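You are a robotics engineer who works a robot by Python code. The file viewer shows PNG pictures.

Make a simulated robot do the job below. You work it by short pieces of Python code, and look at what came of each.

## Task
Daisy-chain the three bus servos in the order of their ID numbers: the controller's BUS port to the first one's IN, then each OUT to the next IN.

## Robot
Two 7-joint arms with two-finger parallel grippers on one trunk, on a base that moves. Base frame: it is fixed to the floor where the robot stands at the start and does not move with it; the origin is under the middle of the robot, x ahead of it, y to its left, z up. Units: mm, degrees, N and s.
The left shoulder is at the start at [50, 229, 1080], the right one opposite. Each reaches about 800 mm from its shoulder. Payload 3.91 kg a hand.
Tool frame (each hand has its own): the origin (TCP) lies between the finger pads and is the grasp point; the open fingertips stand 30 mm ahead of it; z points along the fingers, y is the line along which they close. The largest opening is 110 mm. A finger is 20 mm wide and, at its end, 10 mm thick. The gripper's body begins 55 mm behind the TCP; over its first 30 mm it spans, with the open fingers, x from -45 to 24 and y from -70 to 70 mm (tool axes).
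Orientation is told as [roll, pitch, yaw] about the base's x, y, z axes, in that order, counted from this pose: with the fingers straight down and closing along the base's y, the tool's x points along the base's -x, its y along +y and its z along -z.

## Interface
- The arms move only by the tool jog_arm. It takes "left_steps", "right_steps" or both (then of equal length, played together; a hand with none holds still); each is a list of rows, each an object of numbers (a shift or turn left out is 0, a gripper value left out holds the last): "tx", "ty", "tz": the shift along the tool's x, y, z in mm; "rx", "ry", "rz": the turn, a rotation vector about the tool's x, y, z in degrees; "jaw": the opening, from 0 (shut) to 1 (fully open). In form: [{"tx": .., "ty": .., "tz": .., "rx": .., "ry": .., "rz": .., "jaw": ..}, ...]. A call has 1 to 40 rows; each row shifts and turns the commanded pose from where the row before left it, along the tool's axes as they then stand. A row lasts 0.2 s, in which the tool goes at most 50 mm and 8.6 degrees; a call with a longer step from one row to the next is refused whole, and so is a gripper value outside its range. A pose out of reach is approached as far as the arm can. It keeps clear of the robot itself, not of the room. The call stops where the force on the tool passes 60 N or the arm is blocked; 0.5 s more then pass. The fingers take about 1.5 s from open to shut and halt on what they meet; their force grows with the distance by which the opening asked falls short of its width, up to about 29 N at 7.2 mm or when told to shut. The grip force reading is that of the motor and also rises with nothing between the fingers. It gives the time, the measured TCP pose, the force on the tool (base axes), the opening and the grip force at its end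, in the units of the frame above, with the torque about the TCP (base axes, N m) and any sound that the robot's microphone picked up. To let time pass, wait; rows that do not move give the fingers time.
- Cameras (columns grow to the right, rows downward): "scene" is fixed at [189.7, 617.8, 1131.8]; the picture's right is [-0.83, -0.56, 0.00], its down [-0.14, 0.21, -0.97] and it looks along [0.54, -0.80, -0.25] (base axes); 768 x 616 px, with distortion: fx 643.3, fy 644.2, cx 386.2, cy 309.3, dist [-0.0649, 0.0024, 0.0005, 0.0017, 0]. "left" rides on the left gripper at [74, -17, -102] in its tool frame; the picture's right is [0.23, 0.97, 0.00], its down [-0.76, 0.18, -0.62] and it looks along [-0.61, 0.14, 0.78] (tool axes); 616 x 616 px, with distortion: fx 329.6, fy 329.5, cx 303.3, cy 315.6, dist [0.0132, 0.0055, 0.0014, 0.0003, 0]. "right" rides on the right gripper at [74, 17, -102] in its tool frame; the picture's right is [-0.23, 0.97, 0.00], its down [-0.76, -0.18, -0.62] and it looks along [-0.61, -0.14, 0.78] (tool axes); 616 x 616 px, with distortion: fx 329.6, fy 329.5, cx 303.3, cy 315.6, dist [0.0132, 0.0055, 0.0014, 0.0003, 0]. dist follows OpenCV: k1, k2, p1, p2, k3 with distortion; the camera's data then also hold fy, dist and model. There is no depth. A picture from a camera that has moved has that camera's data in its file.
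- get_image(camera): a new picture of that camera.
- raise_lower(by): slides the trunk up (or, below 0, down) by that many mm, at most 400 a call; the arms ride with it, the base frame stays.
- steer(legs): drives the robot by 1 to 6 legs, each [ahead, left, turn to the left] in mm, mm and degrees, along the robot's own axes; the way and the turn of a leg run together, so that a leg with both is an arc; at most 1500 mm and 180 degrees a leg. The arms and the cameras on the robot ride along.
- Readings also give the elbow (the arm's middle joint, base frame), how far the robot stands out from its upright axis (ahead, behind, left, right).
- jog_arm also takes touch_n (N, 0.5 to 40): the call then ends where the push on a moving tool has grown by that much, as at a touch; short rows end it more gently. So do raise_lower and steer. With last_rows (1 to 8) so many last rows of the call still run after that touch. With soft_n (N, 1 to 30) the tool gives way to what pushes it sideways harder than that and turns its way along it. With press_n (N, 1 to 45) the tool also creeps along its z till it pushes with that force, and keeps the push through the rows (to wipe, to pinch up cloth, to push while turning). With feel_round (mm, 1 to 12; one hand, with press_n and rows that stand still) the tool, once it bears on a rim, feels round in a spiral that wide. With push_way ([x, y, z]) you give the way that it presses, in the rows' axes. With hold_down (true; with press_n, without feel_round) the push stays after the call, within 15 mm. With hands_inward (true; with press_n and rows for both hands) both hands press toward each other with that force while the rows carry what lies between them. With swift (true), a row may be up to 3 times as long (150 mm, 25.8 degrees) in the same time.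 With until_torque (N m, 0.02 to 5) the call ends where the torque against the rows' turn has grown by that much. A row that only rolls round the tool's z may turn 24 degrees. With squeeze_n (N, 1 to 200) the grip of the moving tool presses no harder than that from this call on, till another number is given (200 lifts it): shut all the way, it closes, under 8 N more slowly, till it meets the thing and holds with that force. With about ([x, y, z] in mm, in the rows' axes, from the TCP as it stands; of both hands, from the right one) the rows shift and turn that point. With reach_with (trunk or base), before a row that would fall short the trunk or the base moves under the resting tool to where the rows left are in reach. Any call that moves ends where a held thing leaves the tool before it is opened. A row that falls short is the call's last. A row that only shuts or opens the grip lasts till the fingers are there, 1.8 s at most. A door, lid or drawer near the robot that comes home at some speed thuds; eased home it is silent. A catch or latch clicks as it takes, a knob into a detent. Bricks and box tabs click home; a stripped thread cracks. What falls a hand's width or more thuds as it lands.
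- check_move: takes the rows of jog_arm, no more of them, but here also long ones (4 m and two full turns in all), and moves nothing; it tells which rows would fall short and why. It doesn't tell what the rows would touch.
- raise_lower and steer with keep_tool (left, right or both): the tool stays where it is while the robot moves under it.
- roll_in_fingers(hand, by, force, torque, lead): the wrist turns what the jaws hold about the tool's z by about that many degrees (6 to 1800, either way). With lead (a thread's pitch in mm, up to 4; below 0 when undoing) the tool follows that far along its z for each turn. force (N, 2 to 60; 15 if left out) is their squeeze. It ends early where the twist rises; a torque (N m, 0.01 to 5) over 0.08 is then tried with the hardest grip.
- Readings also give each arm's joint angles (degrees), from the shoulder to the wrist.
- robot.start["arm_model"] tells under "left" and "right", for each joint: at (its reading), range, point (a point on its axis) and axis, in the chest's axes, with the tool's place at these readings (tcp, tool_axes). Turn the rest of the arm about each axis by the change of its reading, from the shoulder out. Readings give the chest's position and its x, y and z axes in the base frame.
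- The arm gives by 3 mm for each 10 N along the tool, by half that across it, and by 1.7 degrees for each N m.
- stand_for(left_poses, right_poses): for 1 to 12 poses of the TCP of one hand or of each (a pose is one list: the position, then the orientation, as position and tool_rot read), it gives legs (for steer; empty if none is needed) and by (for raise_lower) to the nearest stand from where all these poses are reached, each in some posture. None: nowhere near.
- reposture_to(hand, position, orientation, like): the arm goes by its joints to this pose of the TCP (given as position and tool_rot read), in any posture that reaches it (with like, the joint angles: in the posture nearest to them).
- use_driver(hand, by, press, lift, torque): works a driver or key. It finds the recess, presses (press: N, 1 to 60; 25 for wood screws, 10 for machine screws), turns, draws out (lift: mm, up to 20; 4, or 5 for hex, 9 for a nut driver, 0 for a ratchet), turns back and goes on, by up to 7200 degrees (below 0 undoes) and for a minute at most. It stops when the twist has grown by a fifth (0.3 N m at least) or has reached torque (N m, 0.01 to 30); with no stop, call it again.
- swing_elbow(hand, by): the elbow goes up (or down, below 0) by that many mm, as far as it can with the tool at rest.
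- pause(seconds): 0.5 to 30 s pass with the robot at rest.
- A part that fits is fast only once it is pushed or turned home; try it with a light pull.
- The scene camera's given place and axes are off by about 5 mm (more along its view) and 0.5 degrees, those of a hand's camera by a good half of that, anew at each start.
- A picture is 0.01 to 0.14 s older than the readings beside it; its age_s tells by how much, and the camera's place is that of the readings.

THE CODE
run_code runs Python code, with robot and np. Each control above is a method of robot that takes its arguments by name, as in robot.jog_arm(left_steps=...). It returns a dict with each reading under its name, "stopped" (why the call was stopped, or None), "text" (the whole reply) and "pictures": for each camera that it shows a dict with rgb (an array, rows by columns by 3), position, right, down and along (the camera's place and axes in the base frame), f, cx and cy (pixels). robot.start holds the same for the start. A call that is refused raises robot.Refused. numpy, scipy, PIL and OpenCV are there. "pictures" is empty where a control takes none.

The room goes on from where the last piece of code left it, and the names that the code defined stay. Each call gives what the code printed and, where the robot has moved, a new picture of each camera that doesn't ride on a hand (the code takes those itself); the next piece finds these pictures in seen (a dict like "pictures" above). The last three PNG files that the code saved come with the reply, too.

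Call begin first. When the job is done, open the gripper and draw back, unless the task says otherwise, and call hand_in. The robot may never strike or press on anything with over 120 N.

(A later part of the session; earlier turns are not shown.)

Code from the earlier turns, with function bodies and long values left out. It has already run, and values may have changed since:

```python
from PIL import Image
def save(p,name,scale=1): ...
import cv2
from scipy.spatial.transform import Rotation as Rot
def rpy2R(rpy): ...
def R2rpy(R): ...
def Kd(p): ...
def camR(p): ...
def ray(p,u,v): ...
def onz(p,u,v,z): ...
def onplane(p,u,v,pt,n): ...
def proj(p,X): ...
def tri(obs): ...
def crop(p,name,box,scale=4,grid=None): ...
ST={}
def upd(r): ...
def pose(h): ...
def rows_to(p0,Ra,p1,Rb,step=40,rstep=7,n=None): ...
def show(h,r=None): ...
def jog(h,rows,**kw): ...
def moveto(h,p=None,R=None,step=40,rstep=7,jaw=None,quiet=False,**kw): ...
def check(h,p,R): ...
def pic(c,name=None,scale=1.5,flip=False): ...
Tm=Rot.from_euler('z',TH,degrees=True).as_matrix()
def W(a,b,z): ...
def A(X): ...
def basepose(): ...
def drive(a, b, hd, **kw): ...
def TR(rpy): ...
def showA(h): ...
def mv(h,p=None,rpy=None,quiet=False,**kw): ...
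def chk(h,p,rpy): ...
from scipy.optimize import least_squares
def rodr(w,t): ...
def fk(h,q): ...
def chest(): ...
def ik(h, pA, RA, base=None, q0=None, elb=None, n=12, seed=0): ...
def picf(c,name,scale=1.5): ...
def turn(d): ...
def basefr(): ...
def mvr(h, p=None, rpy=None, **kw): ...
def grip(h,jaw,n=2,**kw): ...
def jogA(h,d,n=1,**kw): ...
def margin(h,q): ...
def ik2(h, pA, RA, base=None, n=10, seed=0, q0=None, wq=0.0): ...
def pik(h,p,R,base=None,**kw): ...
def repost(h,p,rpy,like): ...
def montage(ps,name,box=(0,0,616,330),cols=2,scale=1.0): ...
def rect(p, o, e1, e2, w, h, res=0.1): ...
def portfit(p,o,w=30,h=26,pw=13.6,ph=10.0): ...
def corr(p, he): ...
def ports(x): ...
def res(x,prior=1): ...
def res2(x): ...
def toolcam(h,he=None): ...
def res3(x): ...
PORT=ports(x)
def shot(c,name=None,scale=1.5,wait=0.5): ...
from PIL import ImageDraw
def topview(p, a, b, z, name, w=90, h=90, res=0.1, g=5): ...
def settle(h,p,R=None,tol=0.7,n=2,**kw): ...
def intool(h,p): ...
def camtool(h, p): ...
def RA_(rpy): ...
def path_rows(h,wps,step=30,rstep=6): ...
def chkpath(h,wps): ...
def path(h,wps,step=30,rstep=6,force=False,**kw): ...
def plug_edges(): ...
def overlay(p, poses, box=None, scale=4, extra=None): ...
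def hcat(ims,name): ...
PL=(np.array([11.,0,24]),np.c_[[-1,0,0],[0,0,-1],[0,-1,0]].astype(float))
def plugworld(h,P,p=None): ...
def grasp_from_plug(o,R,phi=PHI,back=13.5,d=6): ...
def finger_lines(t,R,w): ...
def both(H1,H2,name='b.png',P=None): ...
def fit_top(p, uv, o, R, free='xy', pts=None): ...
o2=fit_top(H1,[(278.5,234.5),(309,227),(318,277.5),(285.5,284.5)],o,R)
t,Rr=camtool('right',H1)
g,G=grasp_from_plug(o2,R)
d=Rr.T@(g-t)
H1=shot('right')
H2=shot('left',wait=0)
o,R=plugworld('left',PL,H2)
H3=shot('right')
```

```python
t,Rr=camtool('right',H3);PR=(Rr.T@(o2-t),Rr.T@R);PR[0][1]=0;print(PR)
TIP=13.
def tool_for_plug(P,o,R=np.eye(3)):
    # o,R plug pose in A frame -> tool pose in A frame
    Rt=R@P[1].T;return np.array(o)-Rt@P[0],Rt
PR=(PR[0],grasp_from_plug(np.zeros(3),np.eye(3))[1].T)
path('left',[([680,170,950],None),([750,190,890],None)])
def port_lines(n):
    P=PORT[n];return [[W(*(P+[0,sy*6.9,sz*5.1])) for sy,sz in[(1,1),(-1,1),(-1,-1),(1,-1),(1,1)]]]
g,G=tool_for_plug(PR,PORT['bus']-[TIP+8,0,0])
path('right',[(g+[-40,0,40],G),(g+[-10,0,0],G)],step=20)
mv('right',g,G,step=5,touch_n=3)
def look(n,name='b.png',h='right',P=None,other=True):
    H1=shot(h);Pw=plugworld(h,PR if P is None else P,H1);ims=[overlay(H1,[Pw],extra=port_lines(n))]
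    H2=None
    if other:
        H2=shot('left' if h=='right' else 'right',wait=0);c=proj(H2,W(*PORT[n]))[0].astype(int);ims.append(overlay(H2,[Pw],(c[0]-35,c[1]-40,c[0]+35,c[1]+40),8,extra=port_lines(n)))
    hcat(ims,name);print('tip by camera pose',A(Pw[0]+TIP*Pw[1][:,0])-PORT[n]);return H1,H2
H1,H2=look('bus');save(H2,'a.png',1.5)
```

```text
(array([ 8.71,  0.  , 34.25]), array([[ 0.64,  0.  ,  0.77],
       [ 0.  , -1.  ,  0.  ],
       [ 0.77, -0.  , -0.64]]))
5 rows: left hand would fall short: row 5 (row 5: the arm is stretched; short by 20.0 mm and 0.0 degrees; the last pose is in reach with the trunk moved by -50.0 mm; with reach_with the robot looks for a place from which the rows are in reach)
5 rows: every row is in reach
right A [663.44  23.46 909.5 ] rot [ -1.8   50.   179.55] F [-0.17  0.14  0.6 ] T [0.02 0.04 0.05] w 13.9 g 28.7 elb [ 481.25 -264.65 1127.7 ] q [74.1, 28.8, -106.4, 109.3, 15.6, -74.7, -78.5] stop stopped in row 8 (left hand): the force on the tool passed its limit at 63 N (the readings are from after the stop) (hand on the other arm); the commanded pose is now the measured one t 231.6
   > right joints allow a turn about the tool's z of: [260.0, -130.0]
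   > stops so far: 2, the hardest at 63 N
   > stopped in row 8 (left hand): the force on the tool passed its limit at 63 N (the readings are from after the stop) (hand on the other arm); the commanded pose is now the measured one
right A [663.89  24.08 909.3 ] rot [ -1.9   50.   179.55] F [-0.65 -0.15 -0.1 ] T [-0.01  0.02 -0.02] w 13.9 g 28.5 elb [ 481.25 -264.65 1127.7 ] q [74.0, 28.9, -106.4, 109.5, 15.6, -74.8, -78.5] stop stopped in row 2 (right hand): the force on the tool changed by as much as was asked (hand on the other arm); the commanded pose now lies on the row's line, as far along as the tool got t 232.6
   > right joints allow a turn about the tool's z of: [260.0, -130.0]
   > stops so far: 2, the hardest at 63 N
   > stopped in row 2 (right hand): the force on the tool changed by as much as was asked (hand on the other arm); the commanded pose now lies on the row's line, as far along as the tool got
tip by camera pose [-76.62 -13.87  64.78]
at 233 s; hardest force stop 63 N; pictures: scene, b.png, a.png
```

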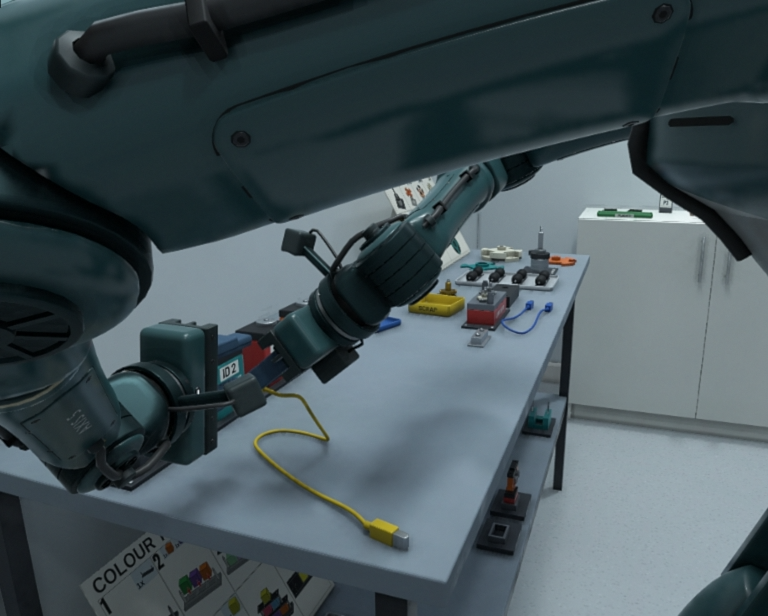

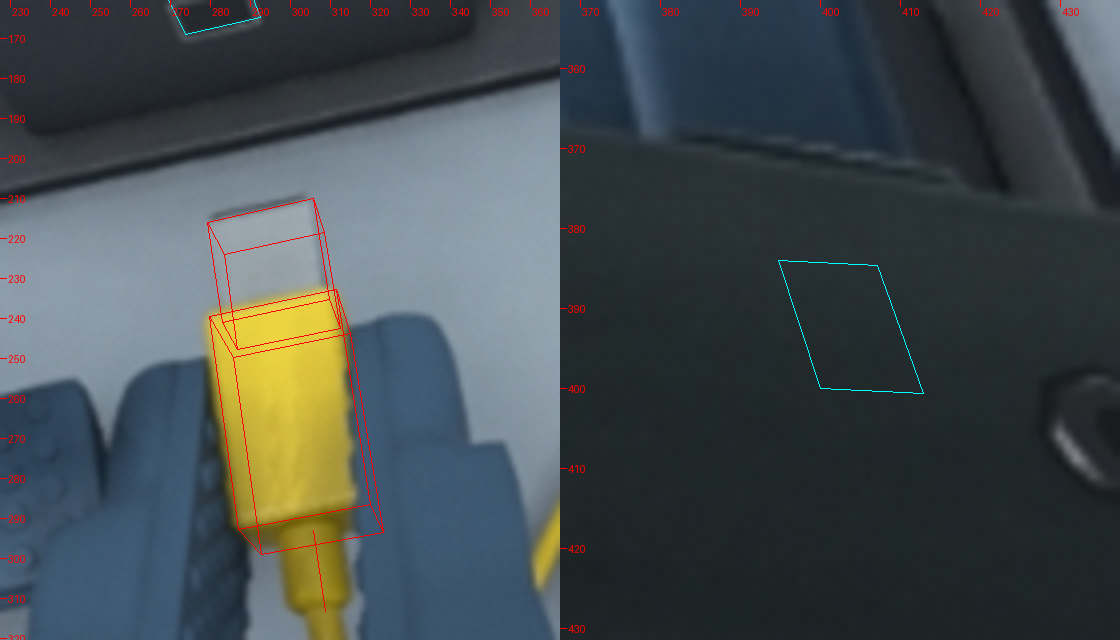

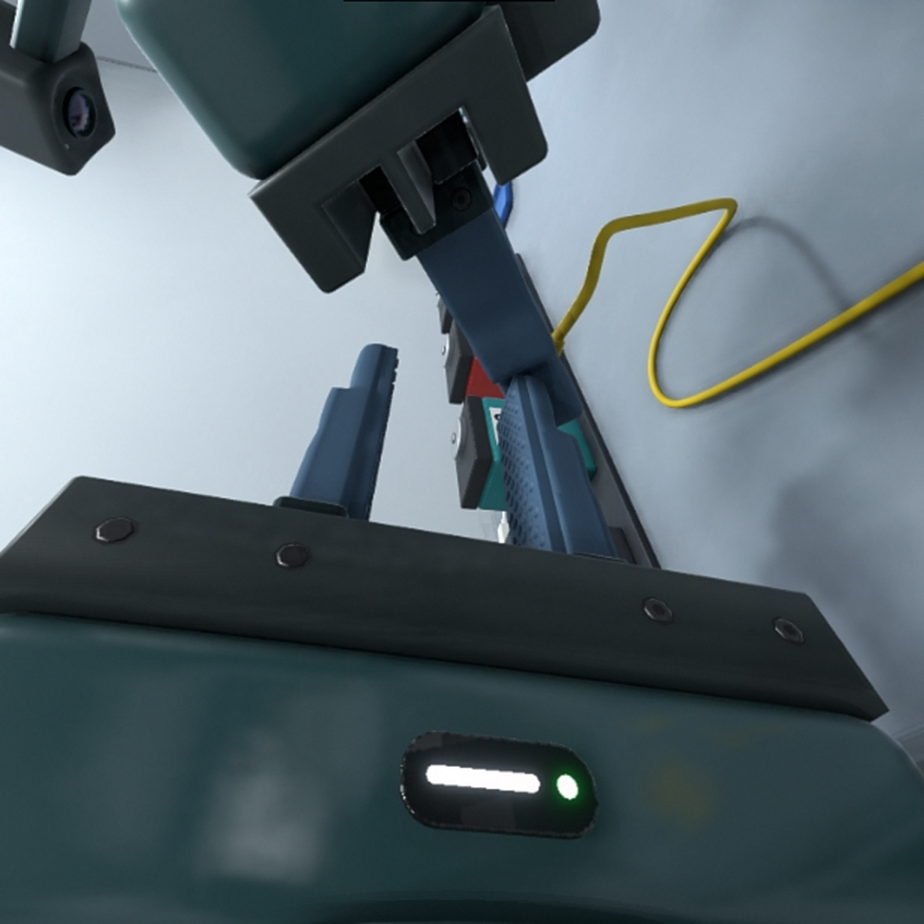

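```python
class Abort(Exception): pass
def path(h,wps,step=30,rstep=6,force=False,**kw):
    if not chkpath(h,wps) and not force: raise Abort('not in reach')
    rows=path_rows(h,wps,step,rstep)
    for i in range(0,len(rows),40):
        r=jog(h,rows[i:i+40],**kw)
        if r['stopped'] or 'out of reach' in r['text']:
            showA(h); raise Abort('stopped')
    showA(h);return r
showA('left')
jog('left',[dict(tz=-5)]*2+[dict(tz=-20)]*5);showA('left')
path('left',[([700,190,890],[-90,0,10])])
```

```text
left A [673.68  70.88 933.7 ] rot [-84.9   -2.6    4.15] F [1.15 0.96 0.4 ] T [0.   0.   0.01] w 33.8 g 0.0 elb [ 492.37  431.33 1132.  ] q [75.8, 22.9, -119.0, 69.7, -145.4, -45.1, -52.0] stop None t 233.1
   > stops so far: 2, the hardest at 63 N
left A [666.03 181.07 941.8 ] rot [-84.8   -2.5    4.25] F [0.74 0.54 0.1 ] T [ 0.01  0.04 -0.01] w 33.8 g 0.0 elb [ 463.09  500.69 1151.6 ] q [79.5, 36.7, -123.4, 74.6, -149.9, -54.3, -50.1] stop None t 234.8
   > left joints allow a turn about the tool's z of: [130.0, -230.0]
   > stops so far: 2, the hardest at 63 N
2 rows: every row is in reach
left A [699.75 189.46 890.7 ] rot [-90.2   -0.1    9.65] F [ 0.95 -0.33 -0.6 ] T [-0.   -0.02 -0.02] w 33.8 g 0.1 elb [ 463.77  461.28 1095.2 ] q [67.6, 28.6, -119.1, 54.2, -145.1, -64.0, -50.4] stop None t 235.9
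   > left joints allow a turn about the tool's z of: [130.0, -230.0]
   > stops so far: 2, the hardest at 63 N
at 236 s; pictures: scene
```

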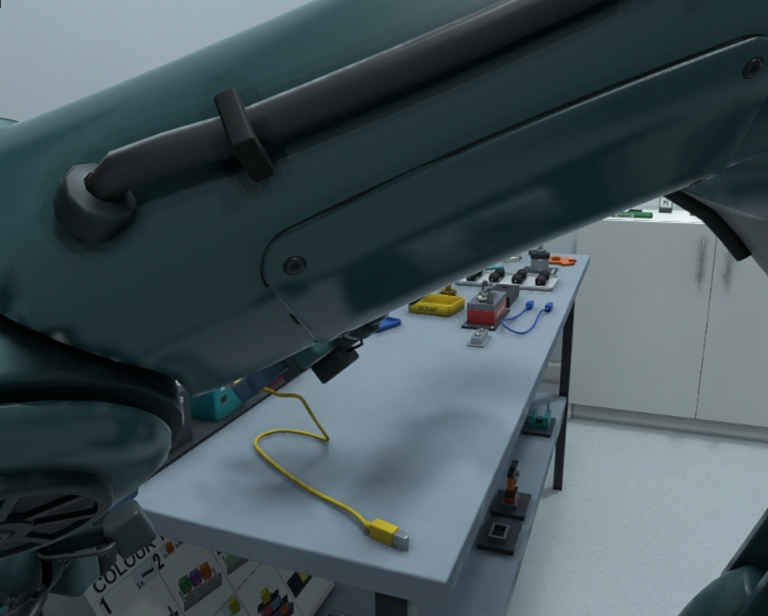

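```python
g,G=tool_for_plug(PR,PORT['bus']-[TIP+8,0,0])
path('right',[(g+[-30,0,20],G),(g+[-10,0,0],G)],step=20,touch_n=6)
path('right',[(g,G)],step=5,touch_n=3)
H1,H2=look('bus');save(H2,'a.png',1.5)
```

```text
3 rows: every row is in reach
right A [721.62  38.02 848.3 ] rot [ -0.2   49.7  179.95] F [-0.64 -0.98 -0.5 ] T [ 0.01  0.02 -0.03] w 13.9 g 28.4 elb [ 490.91 -217.1  1099.5 ] q [68.9, 20.0, -107.0, 87.3, 14.1, -63.8, -79.8] stop None t 239.8
   > right joints allow a turn about the tool's z of: [240.0, -120.0]
   > stops so far: 2, the hardest at 63 N
1 rows: every row is in reach
right A [731.42  39.92 845.2 ] rot [   0.4    50.4  -179.75] F [ 0.15 -0.65 -0.4 ] T [-0.02 -0.01 -0.03] w 13.9 g 29.1 elb [ 487.61 -213.65 1097.1 ] q [68.7, 19.0, -106.9, 84.8, 13.7, -62.5, -80.1] stop None t 240.6
   > right joints allow a turn about the tool's z of: [240.0, -120.0]
   > stops so far: 2, the hardest at 63 N
tip by camera pose [-7.2  -1.52  0.12]
at 241 s; pictures: scene, b.png, a.png
```

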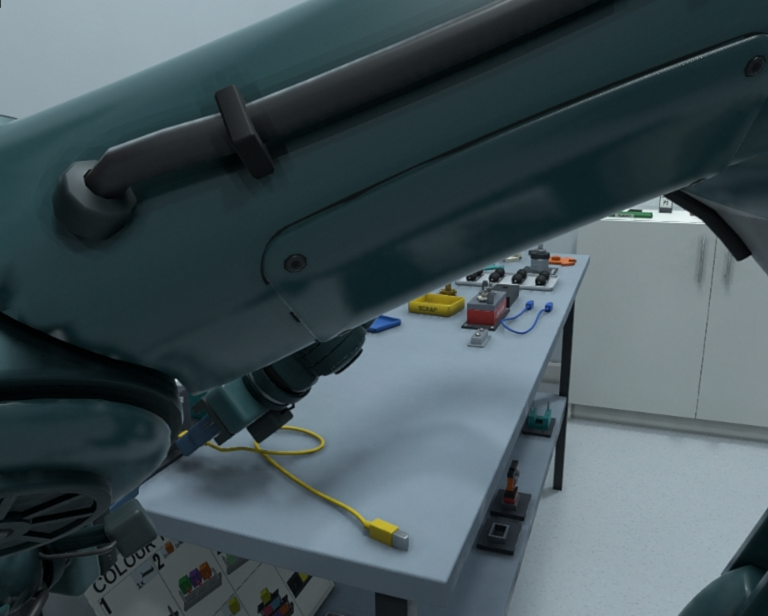

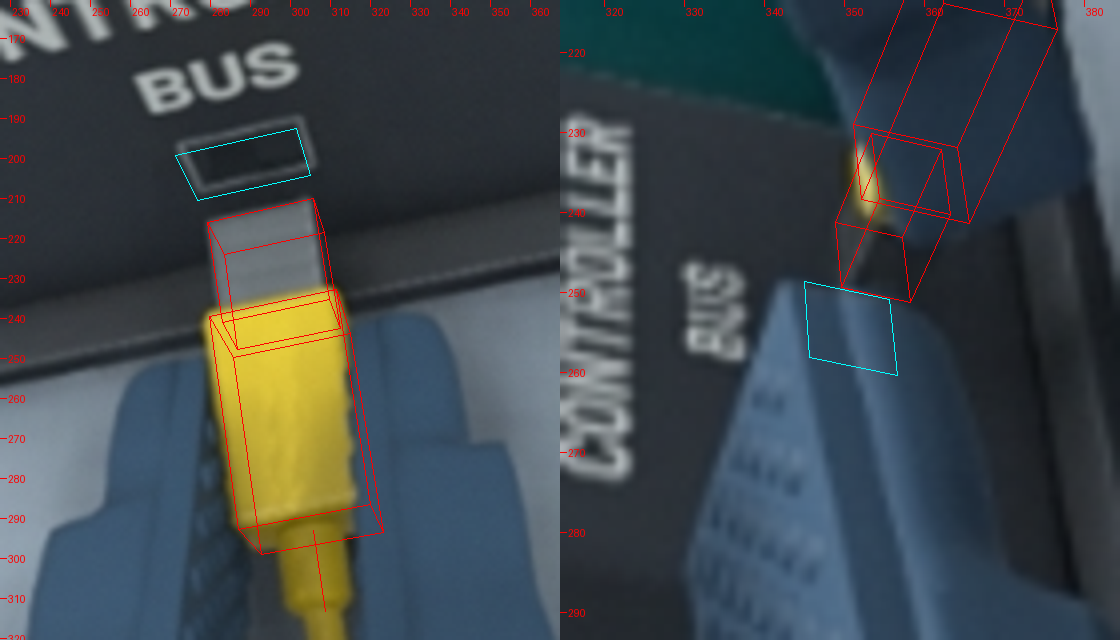

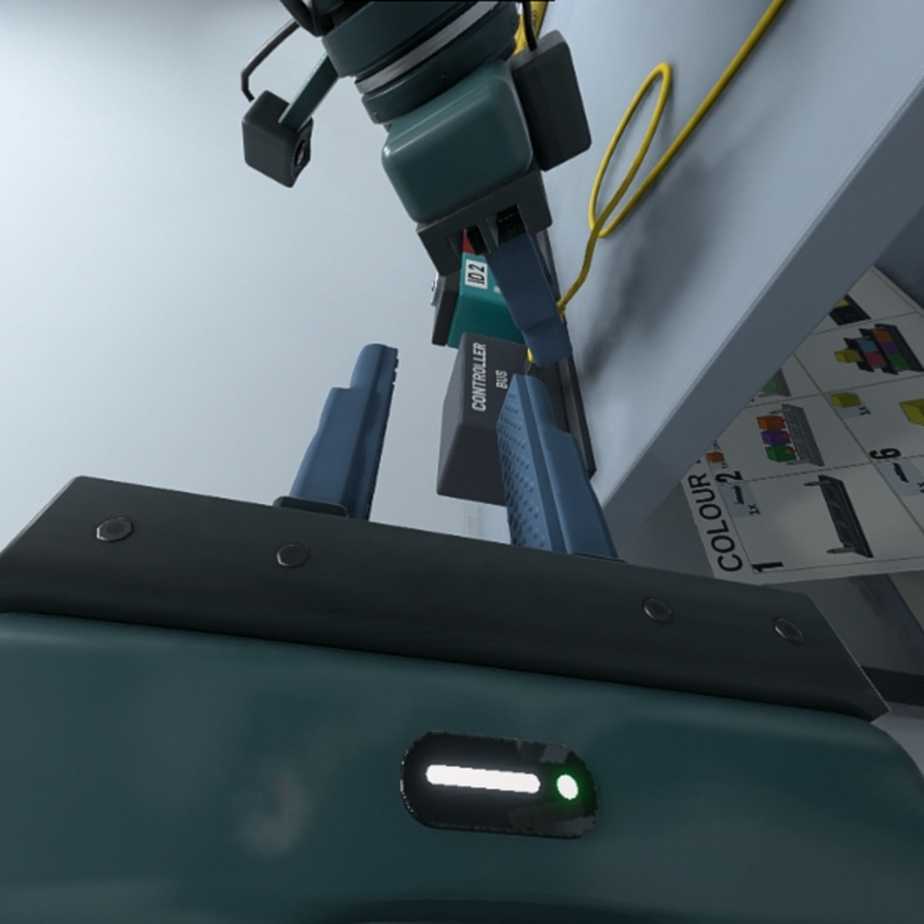

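```python
jog('left',[dict(jaw=1.0)])
H1,H2=look('bus')
def portrel(H,n,h='right',P=None):
    X,sc,im=portfit(H,PORT[n],pw=13.8,ph=10.2);Pw=plugworld(h,PR if P is None else P,H);tip=A(Pw[0]+TIP*Pw[1][:,0])
    print('port seen',X-PORT[n],round(sc,2),'port - tip',X-tip,'plug axis',A(Pw[1][:,0]),'wide',A(Pw[1][:,1]));return X-tip
portrel(H1,'bus');print(portfit(H2,PORT['bus'])[:2])
```

```text
tip by camera pose [-7.16 -1.57  0.23]
port seen [ 0.  -0.8  1.9] 0.91 port - tip [7.16 0.77 1.67] plug axis [ 1.   -0.    0.01] wide [ 0.    1.   -0.01]
(array([783.97,  40.55, 832.1 ]), 0.7522450089454651)
at 243 s; pictures: scene, b.png
```

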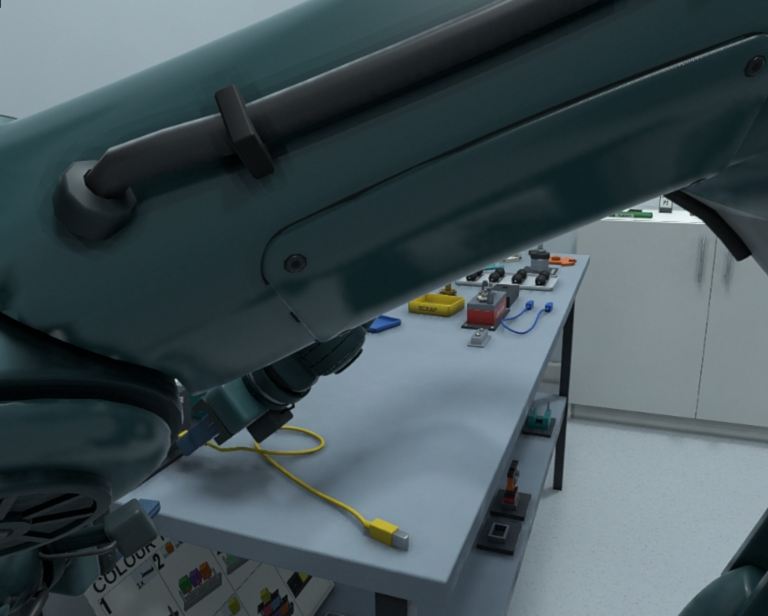

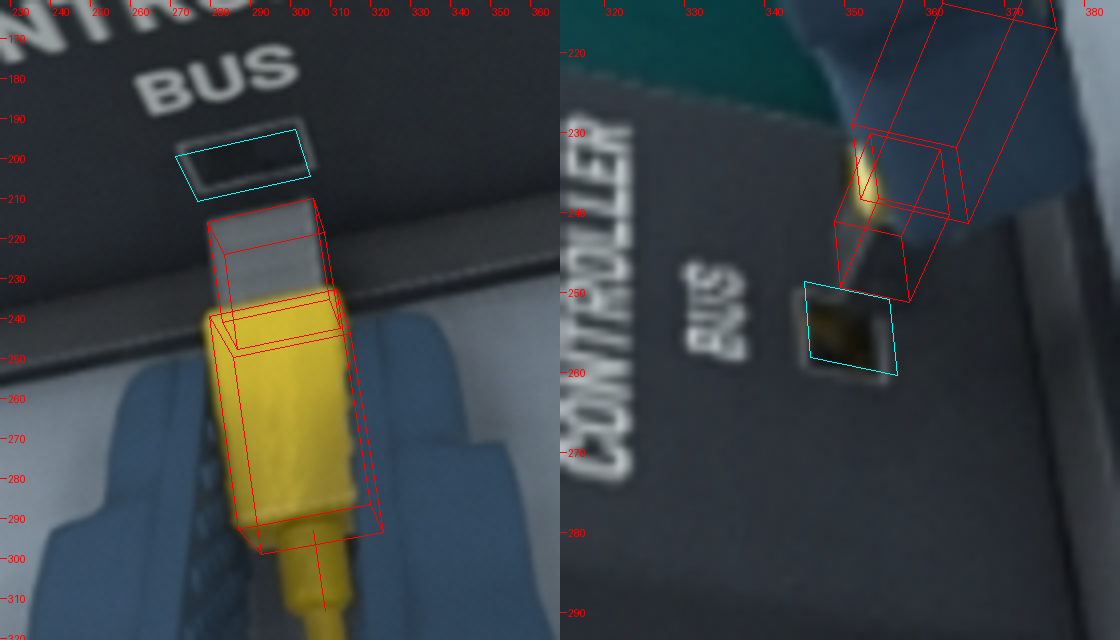

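```python
jogA('right',[4,0.8,1.2],2)
H1,H2=look('bus','a.png');portrel(H1,'bus')
jogA('right',[8,0,0],8,touch_n=3);showA('right')
H1,H2=look('bus','b.png')
```

```text
tip by camera pose [-5.75  0.97  0.67]
port seen [ 0.   0.7 -2.2] 0.81 port - tip [ 5.75 -0.27 -2.87] plug axis [1.   0.   0.01] wide [-0.  1. -0.]
right A [741.25  39.35 845.3 ] rot [   0.3    50.3  -179.65] F [-2.69 -0.09  0.4 ] T [-0.02  0.03 -0.04] w 13.9 g 28.7 elb [ 491.99 -211.19 1100.1 ] q [68.9, 18.3, -106.6, 82.2, 14.7, -60.8, -81.3] stop None t 246.0
   > right joints allow a turn about the tool's z of: [240.0, -120.0]
   > stops so far: 2, the hardest at 63 N
tip by camera pose [2.95 0.28 0.59]
at 247 s; pictures: scene, a.png, b.png
```

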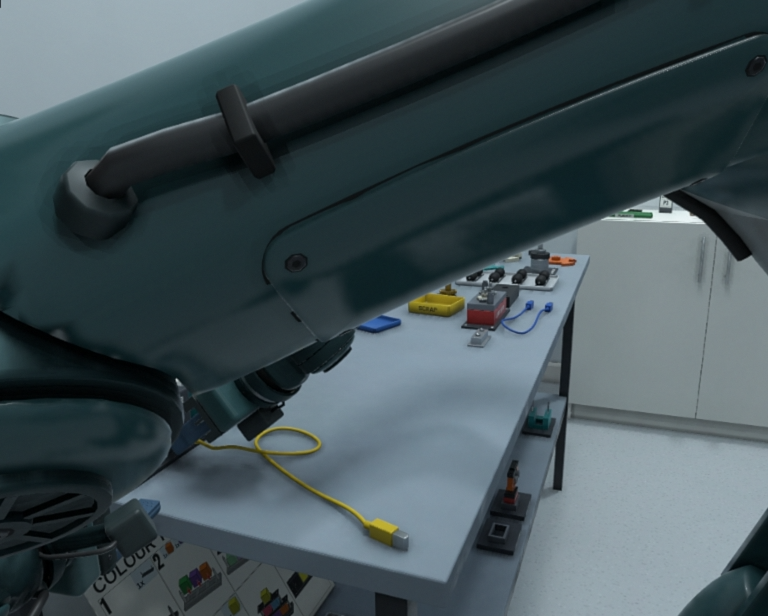

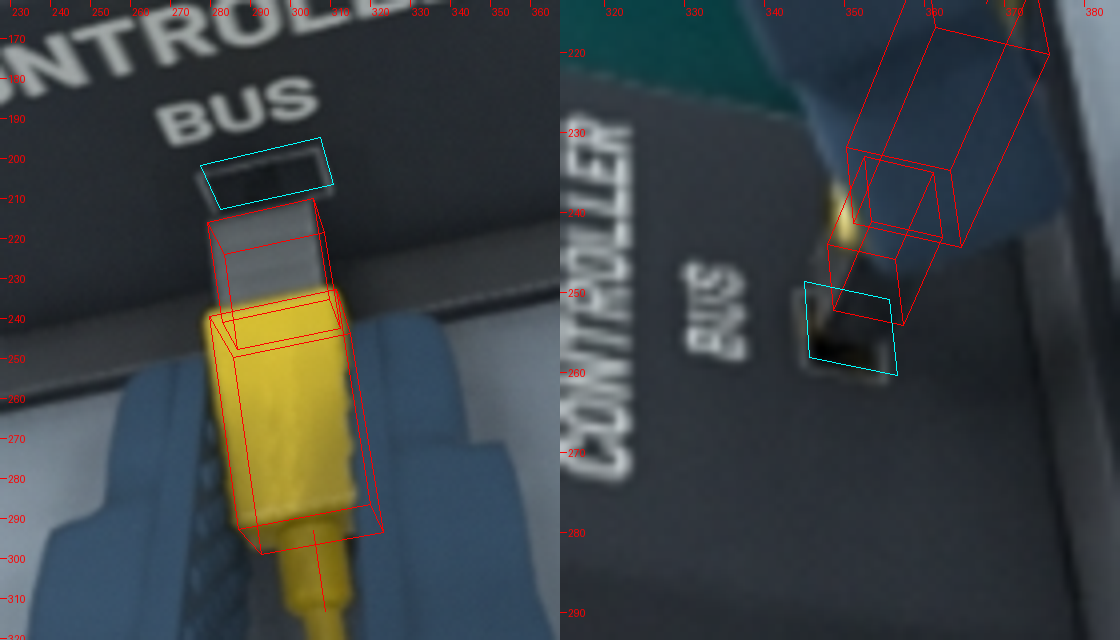

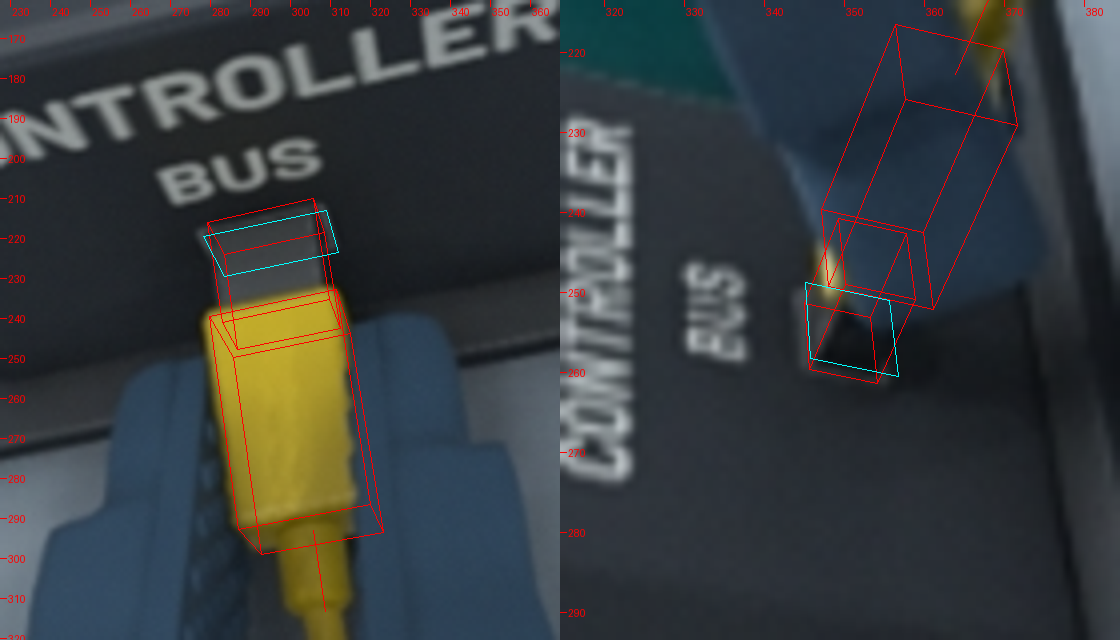

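```python
def brief(h='right',P=None,n=None):
    p,R=pose(h);P=PR if P is None else P;tip=A(p+R@(P[0]+TIP*P[1][:,0]))
    extra=[l for l in ST['text'].split('\n') if not any(l.startswith(k) for k in ('left','right','time_s','trunk travel','robot x','stands out','chest ','at ','stops so'))]
    print('tip',tip-(PORT[n] if n else 0),'F',A(ST[h+'_wrist_force']),'T',A(ST[h+'_torque']),'w',ST[h+'_gripper_width'],extra)
for i in range(7):
    jogA('right',[2,0,0],2);upd(robot.pause(seconds=0.5)) if False else None
    brief(n='bus')
    if np.linalg.norm(ST['right_wrist_force'])>12:break
H1,H2=look('bus','b.png')
```

```text
tip [ 2.86  0.51 -1.5 ] F [-4.38 -0.72  0.5 ] T [ 0.01  0.06 -0.04] w 13.9 []
tip [ 6.59  0.66 -0.7 ] F [-3.87 -0.73  0.7 ] T [-0.01  0.03 -0.04] w 13.9 []
tip [ 7.05  0.45 -0.5 ] F [-5.47 -0.97  0.9 ] T [-0.01  0.06 -0.05] w 13.9 []
tip [6.88 0.28 0.12] F [-8.72 -0.82  2.  ] T [-0.01 -0.01  0.  ] w 13.9 []
tip [9.76 0.98 1.42] F [-11.14  -2.82   1.8 ] T [-0.02  0.07 -0.08] w 13.9 []
tip [12.69  1.54 -0.9 ] F [-8.58 -2.4   1.8 ] T [-0.03  0.07 -0.12] w 13.9 ['heard: snap']
tip [12.9   0.23 -0.12] F [-12.6   -2.48   3.9 ] T [-0.05  0.01 -0.09] w 13.9 []
tip by camera pose [11.59 -0.8   0.21]
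at 252 s; pictures: scene, b.png
```

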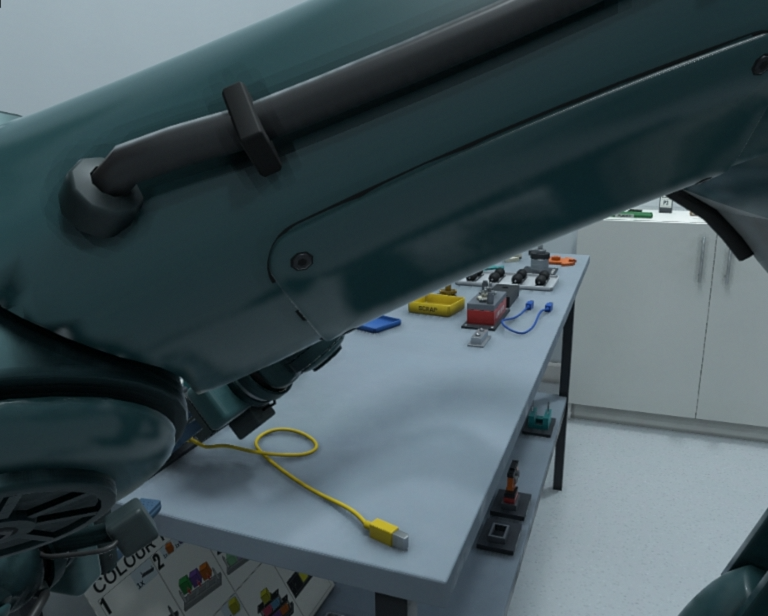

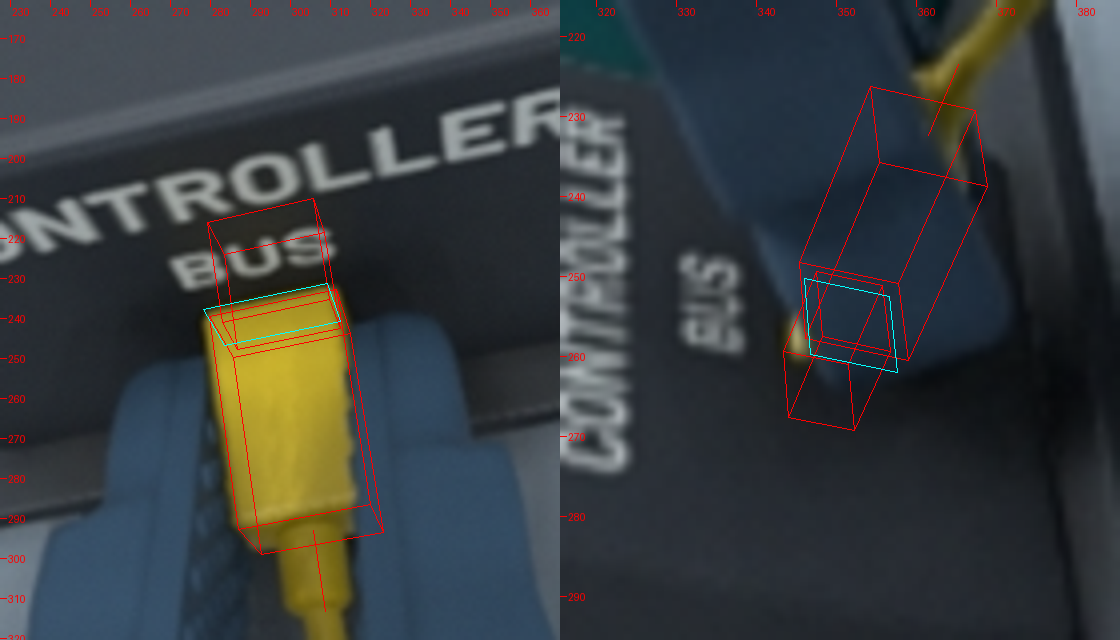

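```python
for i in range(4):
    jogA('right',[-1.2,0,0],1);upd(robot.pause(seconds=0.5));brief(n='bus')
    if A(ST['right_wrist_force'])[0]>1.5:break
```

```text
tip [12.9   0.31 -0.12] F [-10.3   -0.97   3.  ] T [-0.04  0.04 -0.02] w 13.9 []
tip [12.9   0.31 -0.22] F [-7.64 -1.49  2.6 ] T [-0.01  0.04 -0.03] w 13.9 []
tip [12.88  0.21 -0.12] F [-4.88 -1.52  0.7 ] T [-0.02  0.01 -0.01] w 13.9 []
tip [12.83  0.25 -0.24] F [-2.63 -2.46  2.3 ] T [-0.02  0.01  0.01] w 13.9 []
at 255 s; pictures: scene
```

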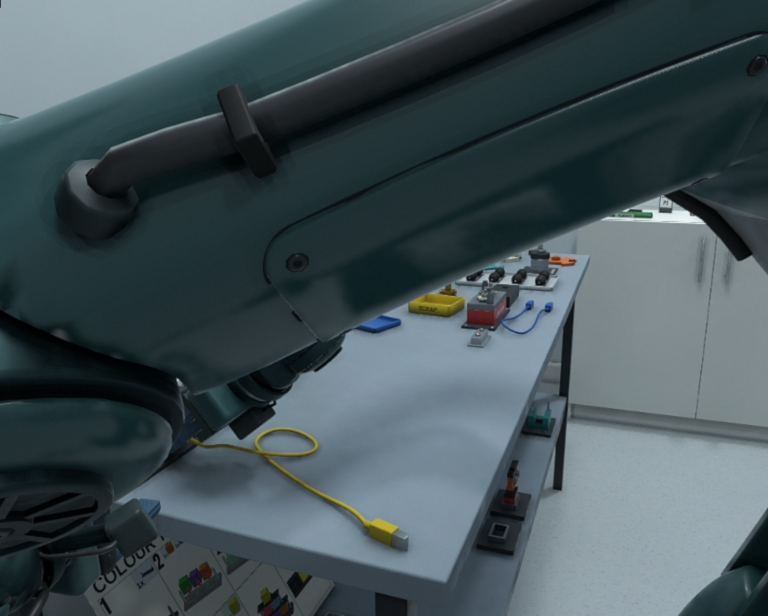

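```python
jogA('right',[-1.0,-0.4,0.5],1);upd(robot.pause(seconds=0.5));brief(n='bus')
jogA('right',[-1.0,0,0],1);upd(robot.pause(seconds=0.5));brief(n='bus')
jogA('right',[0.8,0,0],1);upd(robot.pause(seconds=0.5));brief(n='bus')
grip('right',0.2)
H1,H2=look('bus','a.png')
jog('right',[dict(tz=-10)]*5);showA('right')
H1=shot('right','b.png');H2=shot('left',wait=0)
c=proj(H2,W(*PORT['bus']))[0].astype(int);crop(H2,'c.png',(c[0]-50,c[1]-70,c[0]+50,c[1]+30),8)
```

```text
tip [12.88  0.13 -0.22] F [ 0.1  -0.44  0.4 ] T [-0.05  0.04  0.04] w 13.9 []
tip [12.86  0.12 -0.22] F [2.73 1.1  0.3 ] T [ 0.04 -0.02  0.01] w 13.9 []
tip [12.76  0.14 -0.32] F [2.4 1.9 0.1] T [0.   0.   0.08] w 13.9 []
right A [750.81  38.95 845.1 ] rot [   0.4    50.4  -179.65] F [-0.25  0.26 -1.1 ] T [-0.    0.03 -0.02] w 21.8 g 0.1 elb [ 491.27 -208.14 1099.9 ] q [69.0, 17.8, -106.3, 80.2, 15.2, -59.4, -82.1] stop None t 258.5
   > right joints allow a turn about the tool's z of: [240.0, -120.0]
   > stops so far: 2, the hardest at 63 N
tip by camera pose [12.24 -0.04 -0.42]
right A [712.85  39.16 878.2 ] rot [   0.4    50.5  -179.65] F [0.31 0.03 0.3 ] T [ 0.01  0.01 -0.02] w 21.8 g 0.1 elb [ 489.95 -228.17 1110.2 ] q [71.2, 22.0, -105.7, 93.6, 15.4, -68.1, -81.0] stop None t 260.5
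   > right joints allow a turn about the tool's z of: [250.0, -130.0]
   > stops so far: 2, the hardest at 63 N
at 261 s; pictures: scene, a.png, b.png, c.png
```

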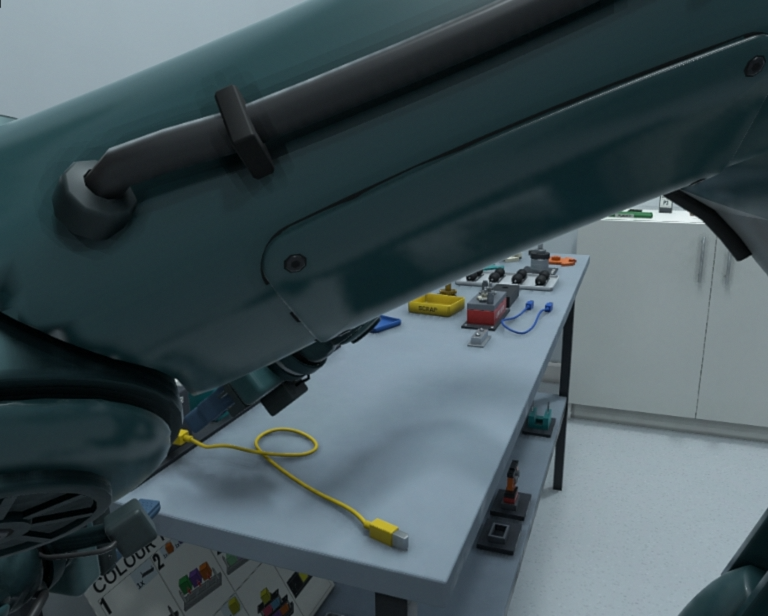

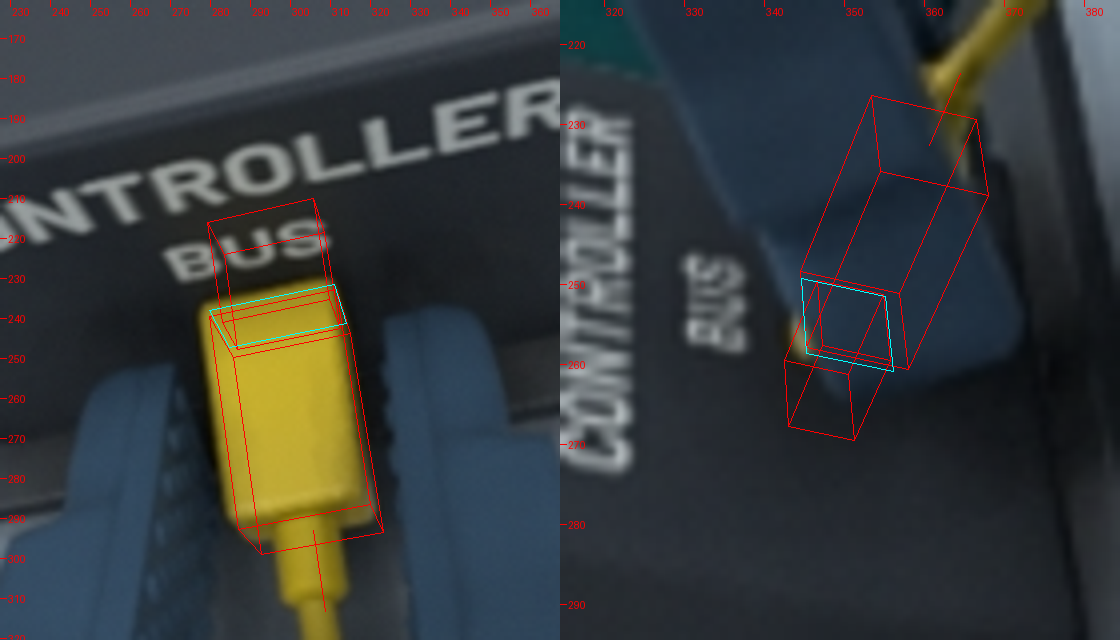

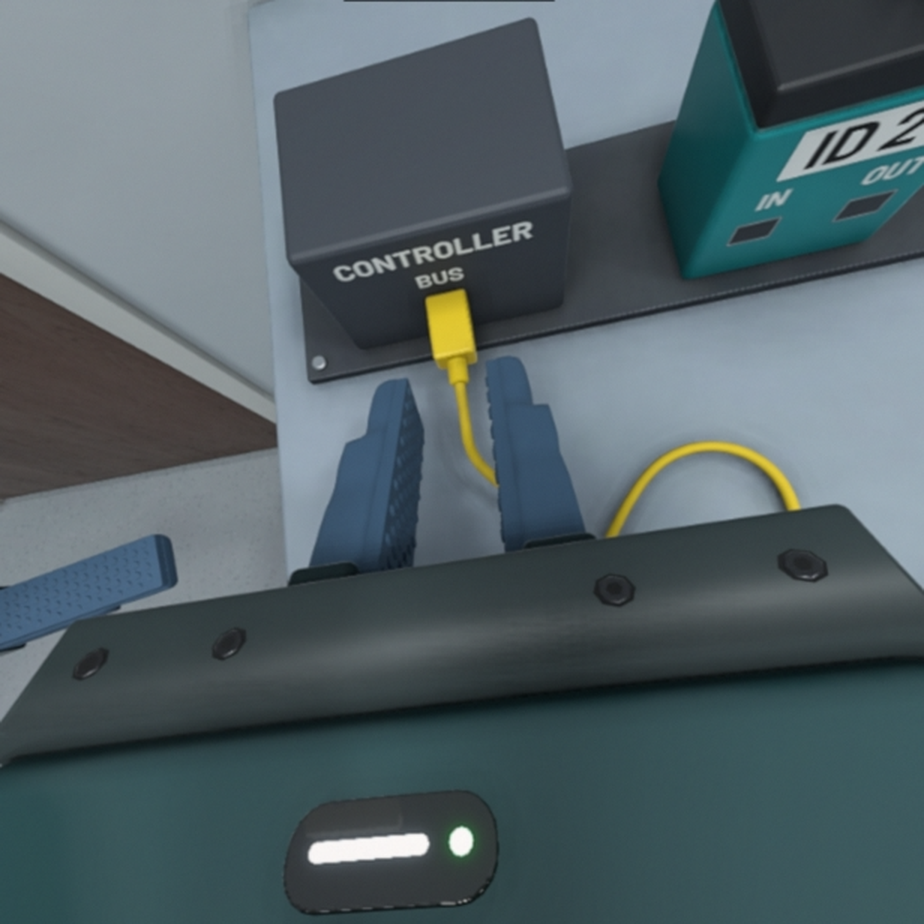

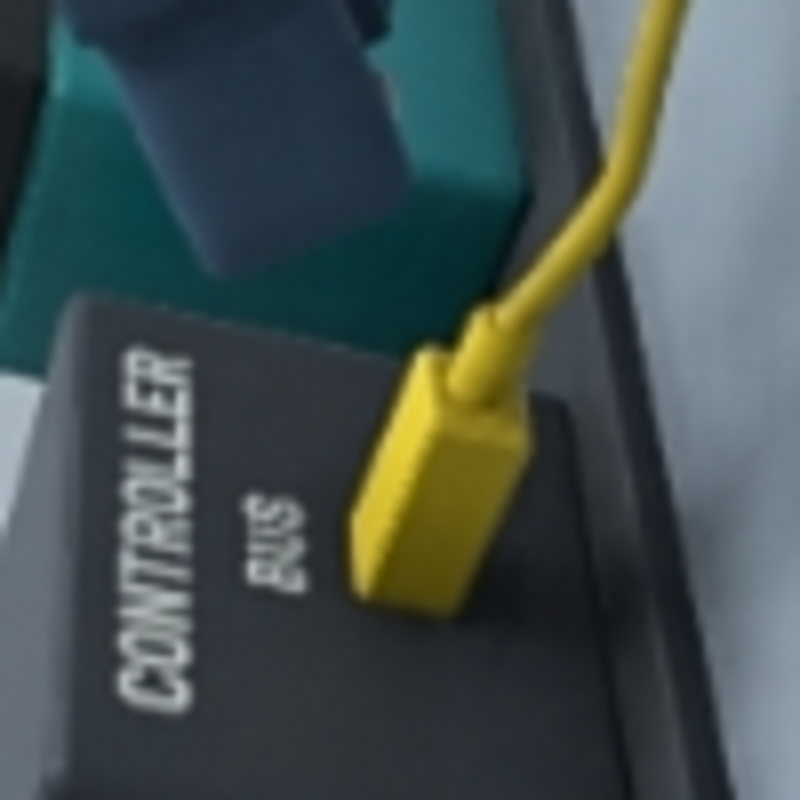

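```python
path('right',[([660,-100,980],[0,50,180]),([620,-260,1020],[0,50,180])])
jog('left',[dict(jaw=0.3)])
path('left',[([660,150,970],[-90,0,10]),([600,100,960],[-40,0,70]),([540,95,930],[0,0,130]),([487,95,880],[0,0,175])])
Y1=shot('left','a.png')
topview(Y1,505,90,814,'b.png')
```

```text
8 rows: every row is in reach
right A [ 620.92 -259.63 1019.7 ] rot [ -0.4   49.9  179.55] F [-0.33 -0.54  0.3 ] T [-0.03  0.03  0.02] w 21.8 g 0.0 elb [ 242.24 -441.58 1209.3 ] q [89.3, 88.3, -104.2, 128.9, 35.8, -46.6, -115.5] stop None t 264.0
   > right joints allow a turn about the tool's z of: [280.0, -50.0]
   > stops so far: 2, the hardest at 63 N
28 rows: every row is in reach
left A [486.64  93.76 881.3 ] rot [  0.2   -0.1  175.35] F [ 0.44 -0.31  0.4 ] T [-0.   -0.02 -0.02] w 33.1 g 0.0 elb [ 454.98  391.23 1030.7 ] q [52.9, 15.3, -79.8, 108.6, -124.2, 99.7, 82.0] stop None t 273.2
   > left joints allow a turn about the tool's z of: [260.0, -100.0]
   > stops so far: 2, the hardest at 63 N
at 274 s; pictures: scene, a.png, b.png
```

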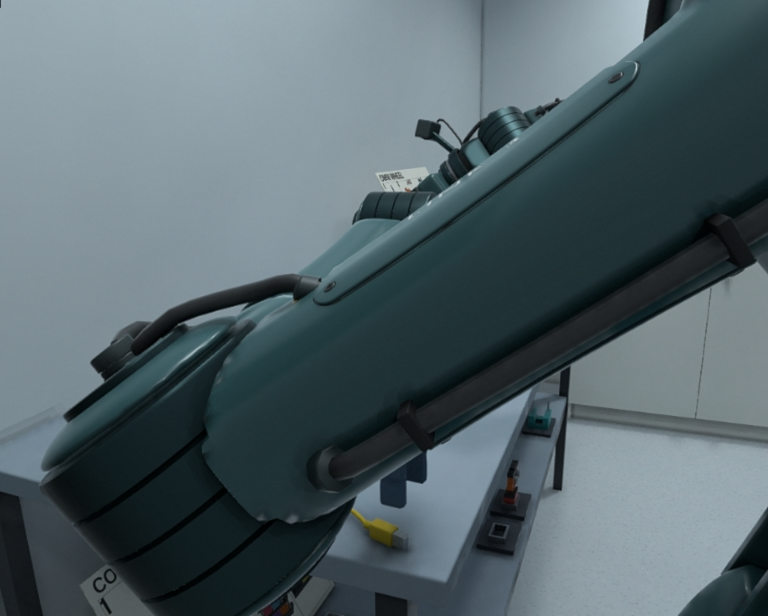

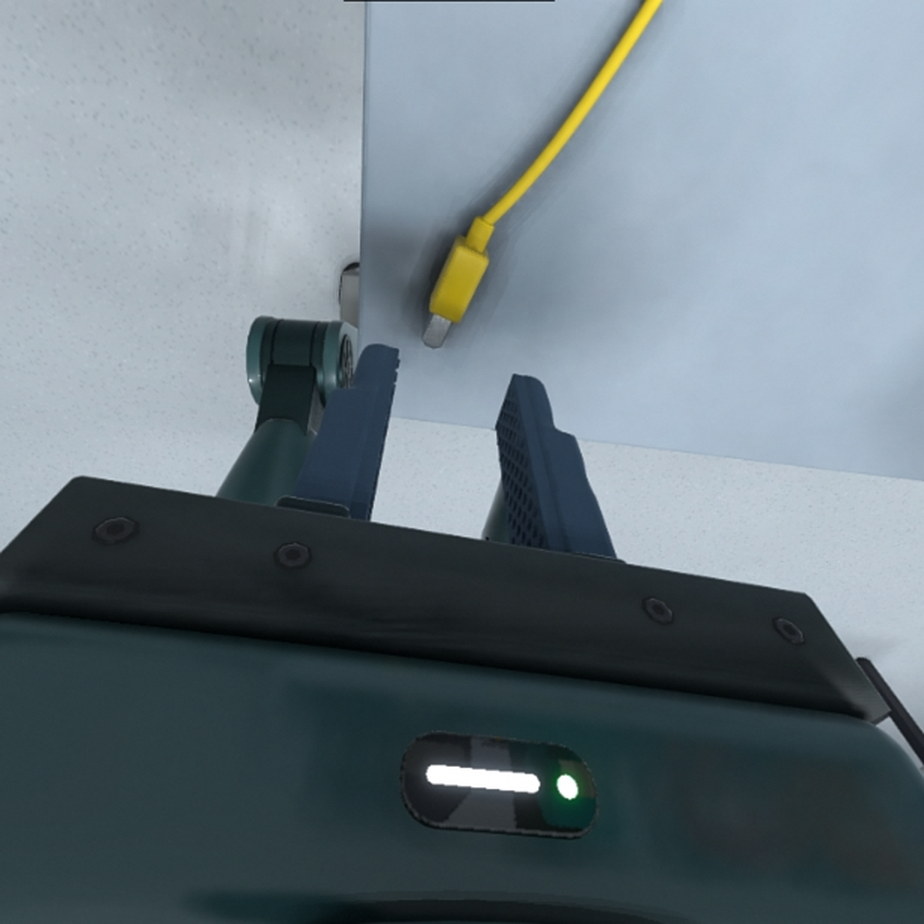

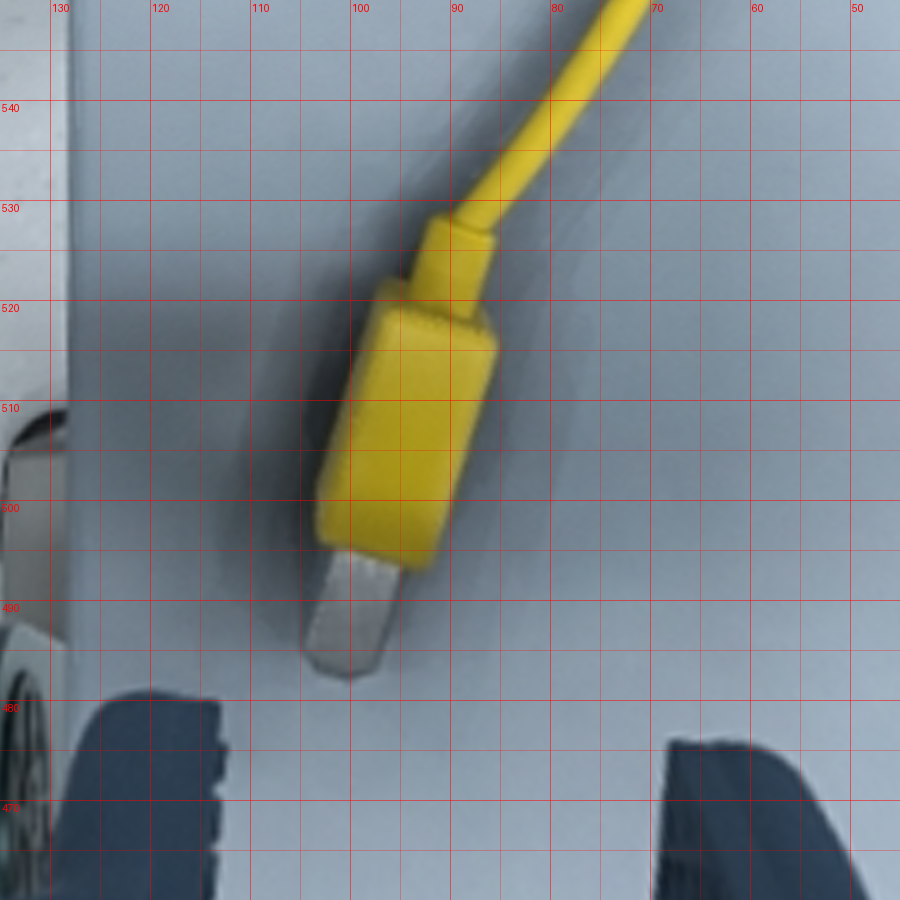

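```python
def toolview(h,p,ztool,name,x0=15,w=60,hh=70):
    # ortho view in the tool frame on plane z=ztool ; up = +x, right = +y
    q=intool(h,p);res=0.1
    xs=(np.arange(int(w/res))-int(w/res)/2+.5)*res; ys=-(np.arange(int(hh/res))-int(hh/res)/2+.5)*res
    X=np.array([x0,0,ztool],float)+xs[None,:,None]*np.array([0,1,0])+ys[:,None,None]*np.array([1,0,0])
    uv=proj(q,X.reshape(-1,3)).reshape(len(ys),len(xs),2).astype(np.float32)
    I=Image.fromarray(cv2.remap(p['rgb'],uv[...,0],uv[...,1],cv2.INTER_CUBIC));d=ImageDraw.Draw(I,'RGBA')
    for y in range(-w//2,w//2+1,5):
        Xp=(y+w/2)/res;d.line([Xp,0,Xp,hh/res],fill=(255,0,0,150 if y==0 else 70));d.text((Xp+2,2),str(y),fill=(255,0,0))
    for x in range(int(np.ceil((x0-hh/2)/5)*5),int(x0+hh/2),5):
        Y=(x0-x+hh/2)/res;d.line([0,Y,w/res,Y],fill=(255,0,0,150 if x==0 else 70));d.text((2,Y+2),str(x),fill=(255,0,0))
    if name:I.save(name)
    return I
def pick_approach(h,front,hd,jaw=0.22,z=831.5,flip=False):
    u=np.array([np.cos(np.radians(hd)),np.sin(np.radians(hd))]);c=np.array(front)+11*u
    yaw=hd+(180 if flip else 0)
    path(h,[([c[0],c[1],852],[0,0,yaw])]);jog(h,[dict(jaw=jaw)])
    path(h,[([c[0],c[1],z],[0,0,yaw])],step=4,touch_n=3,force=True)
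    Y=shot(h);toolview(h,Y,17.5,'b.png',x0=-15 if flip else 15);return Y
r=upd(robot.swing_elbow(hand='left',by=100))
Y2=pick_approach('left',[494.2,97.7],164)
```

```text
2 rows: every row is in reach
left A [483.39 100.89 852.4 ] rot [ -0.1    0.3  163.85] F [0.43 0.52 0.2 ] T [-0.01  0.   -0.01] w 33.1 g 0.0 elb [ 501.31  389.88 1122.4 ] q [73.6, 15.2, -105.8, 107.7, -112.0, 76.5, 80.9] stop None t 275.6
   > left joints allow a turn about the tool's z of: [260.0, -120.0]
   > stops so far: 2, the hardest at 63 N
1 rows: every row is in reach
left A [484.21  99.57 829.6 ] rot [  0.1   -0.3  163.85] F [-0.25  0.68 -0.8 ] T [-0.01 -0.01 -0.01] w 24.2 g 0.1 elb [ 497.37  388.86 1106.1 ] q [71.4, 14.9, -107.1, 105.0, -113.6, 74.5, 79.7] stop None t 277.7
   > left joints allow a turn about the tool's z of: [260.0, -130.0]
   > stops so far: 2, the hardest at 63 N
at 278 s; pictures: scene, b.png
```

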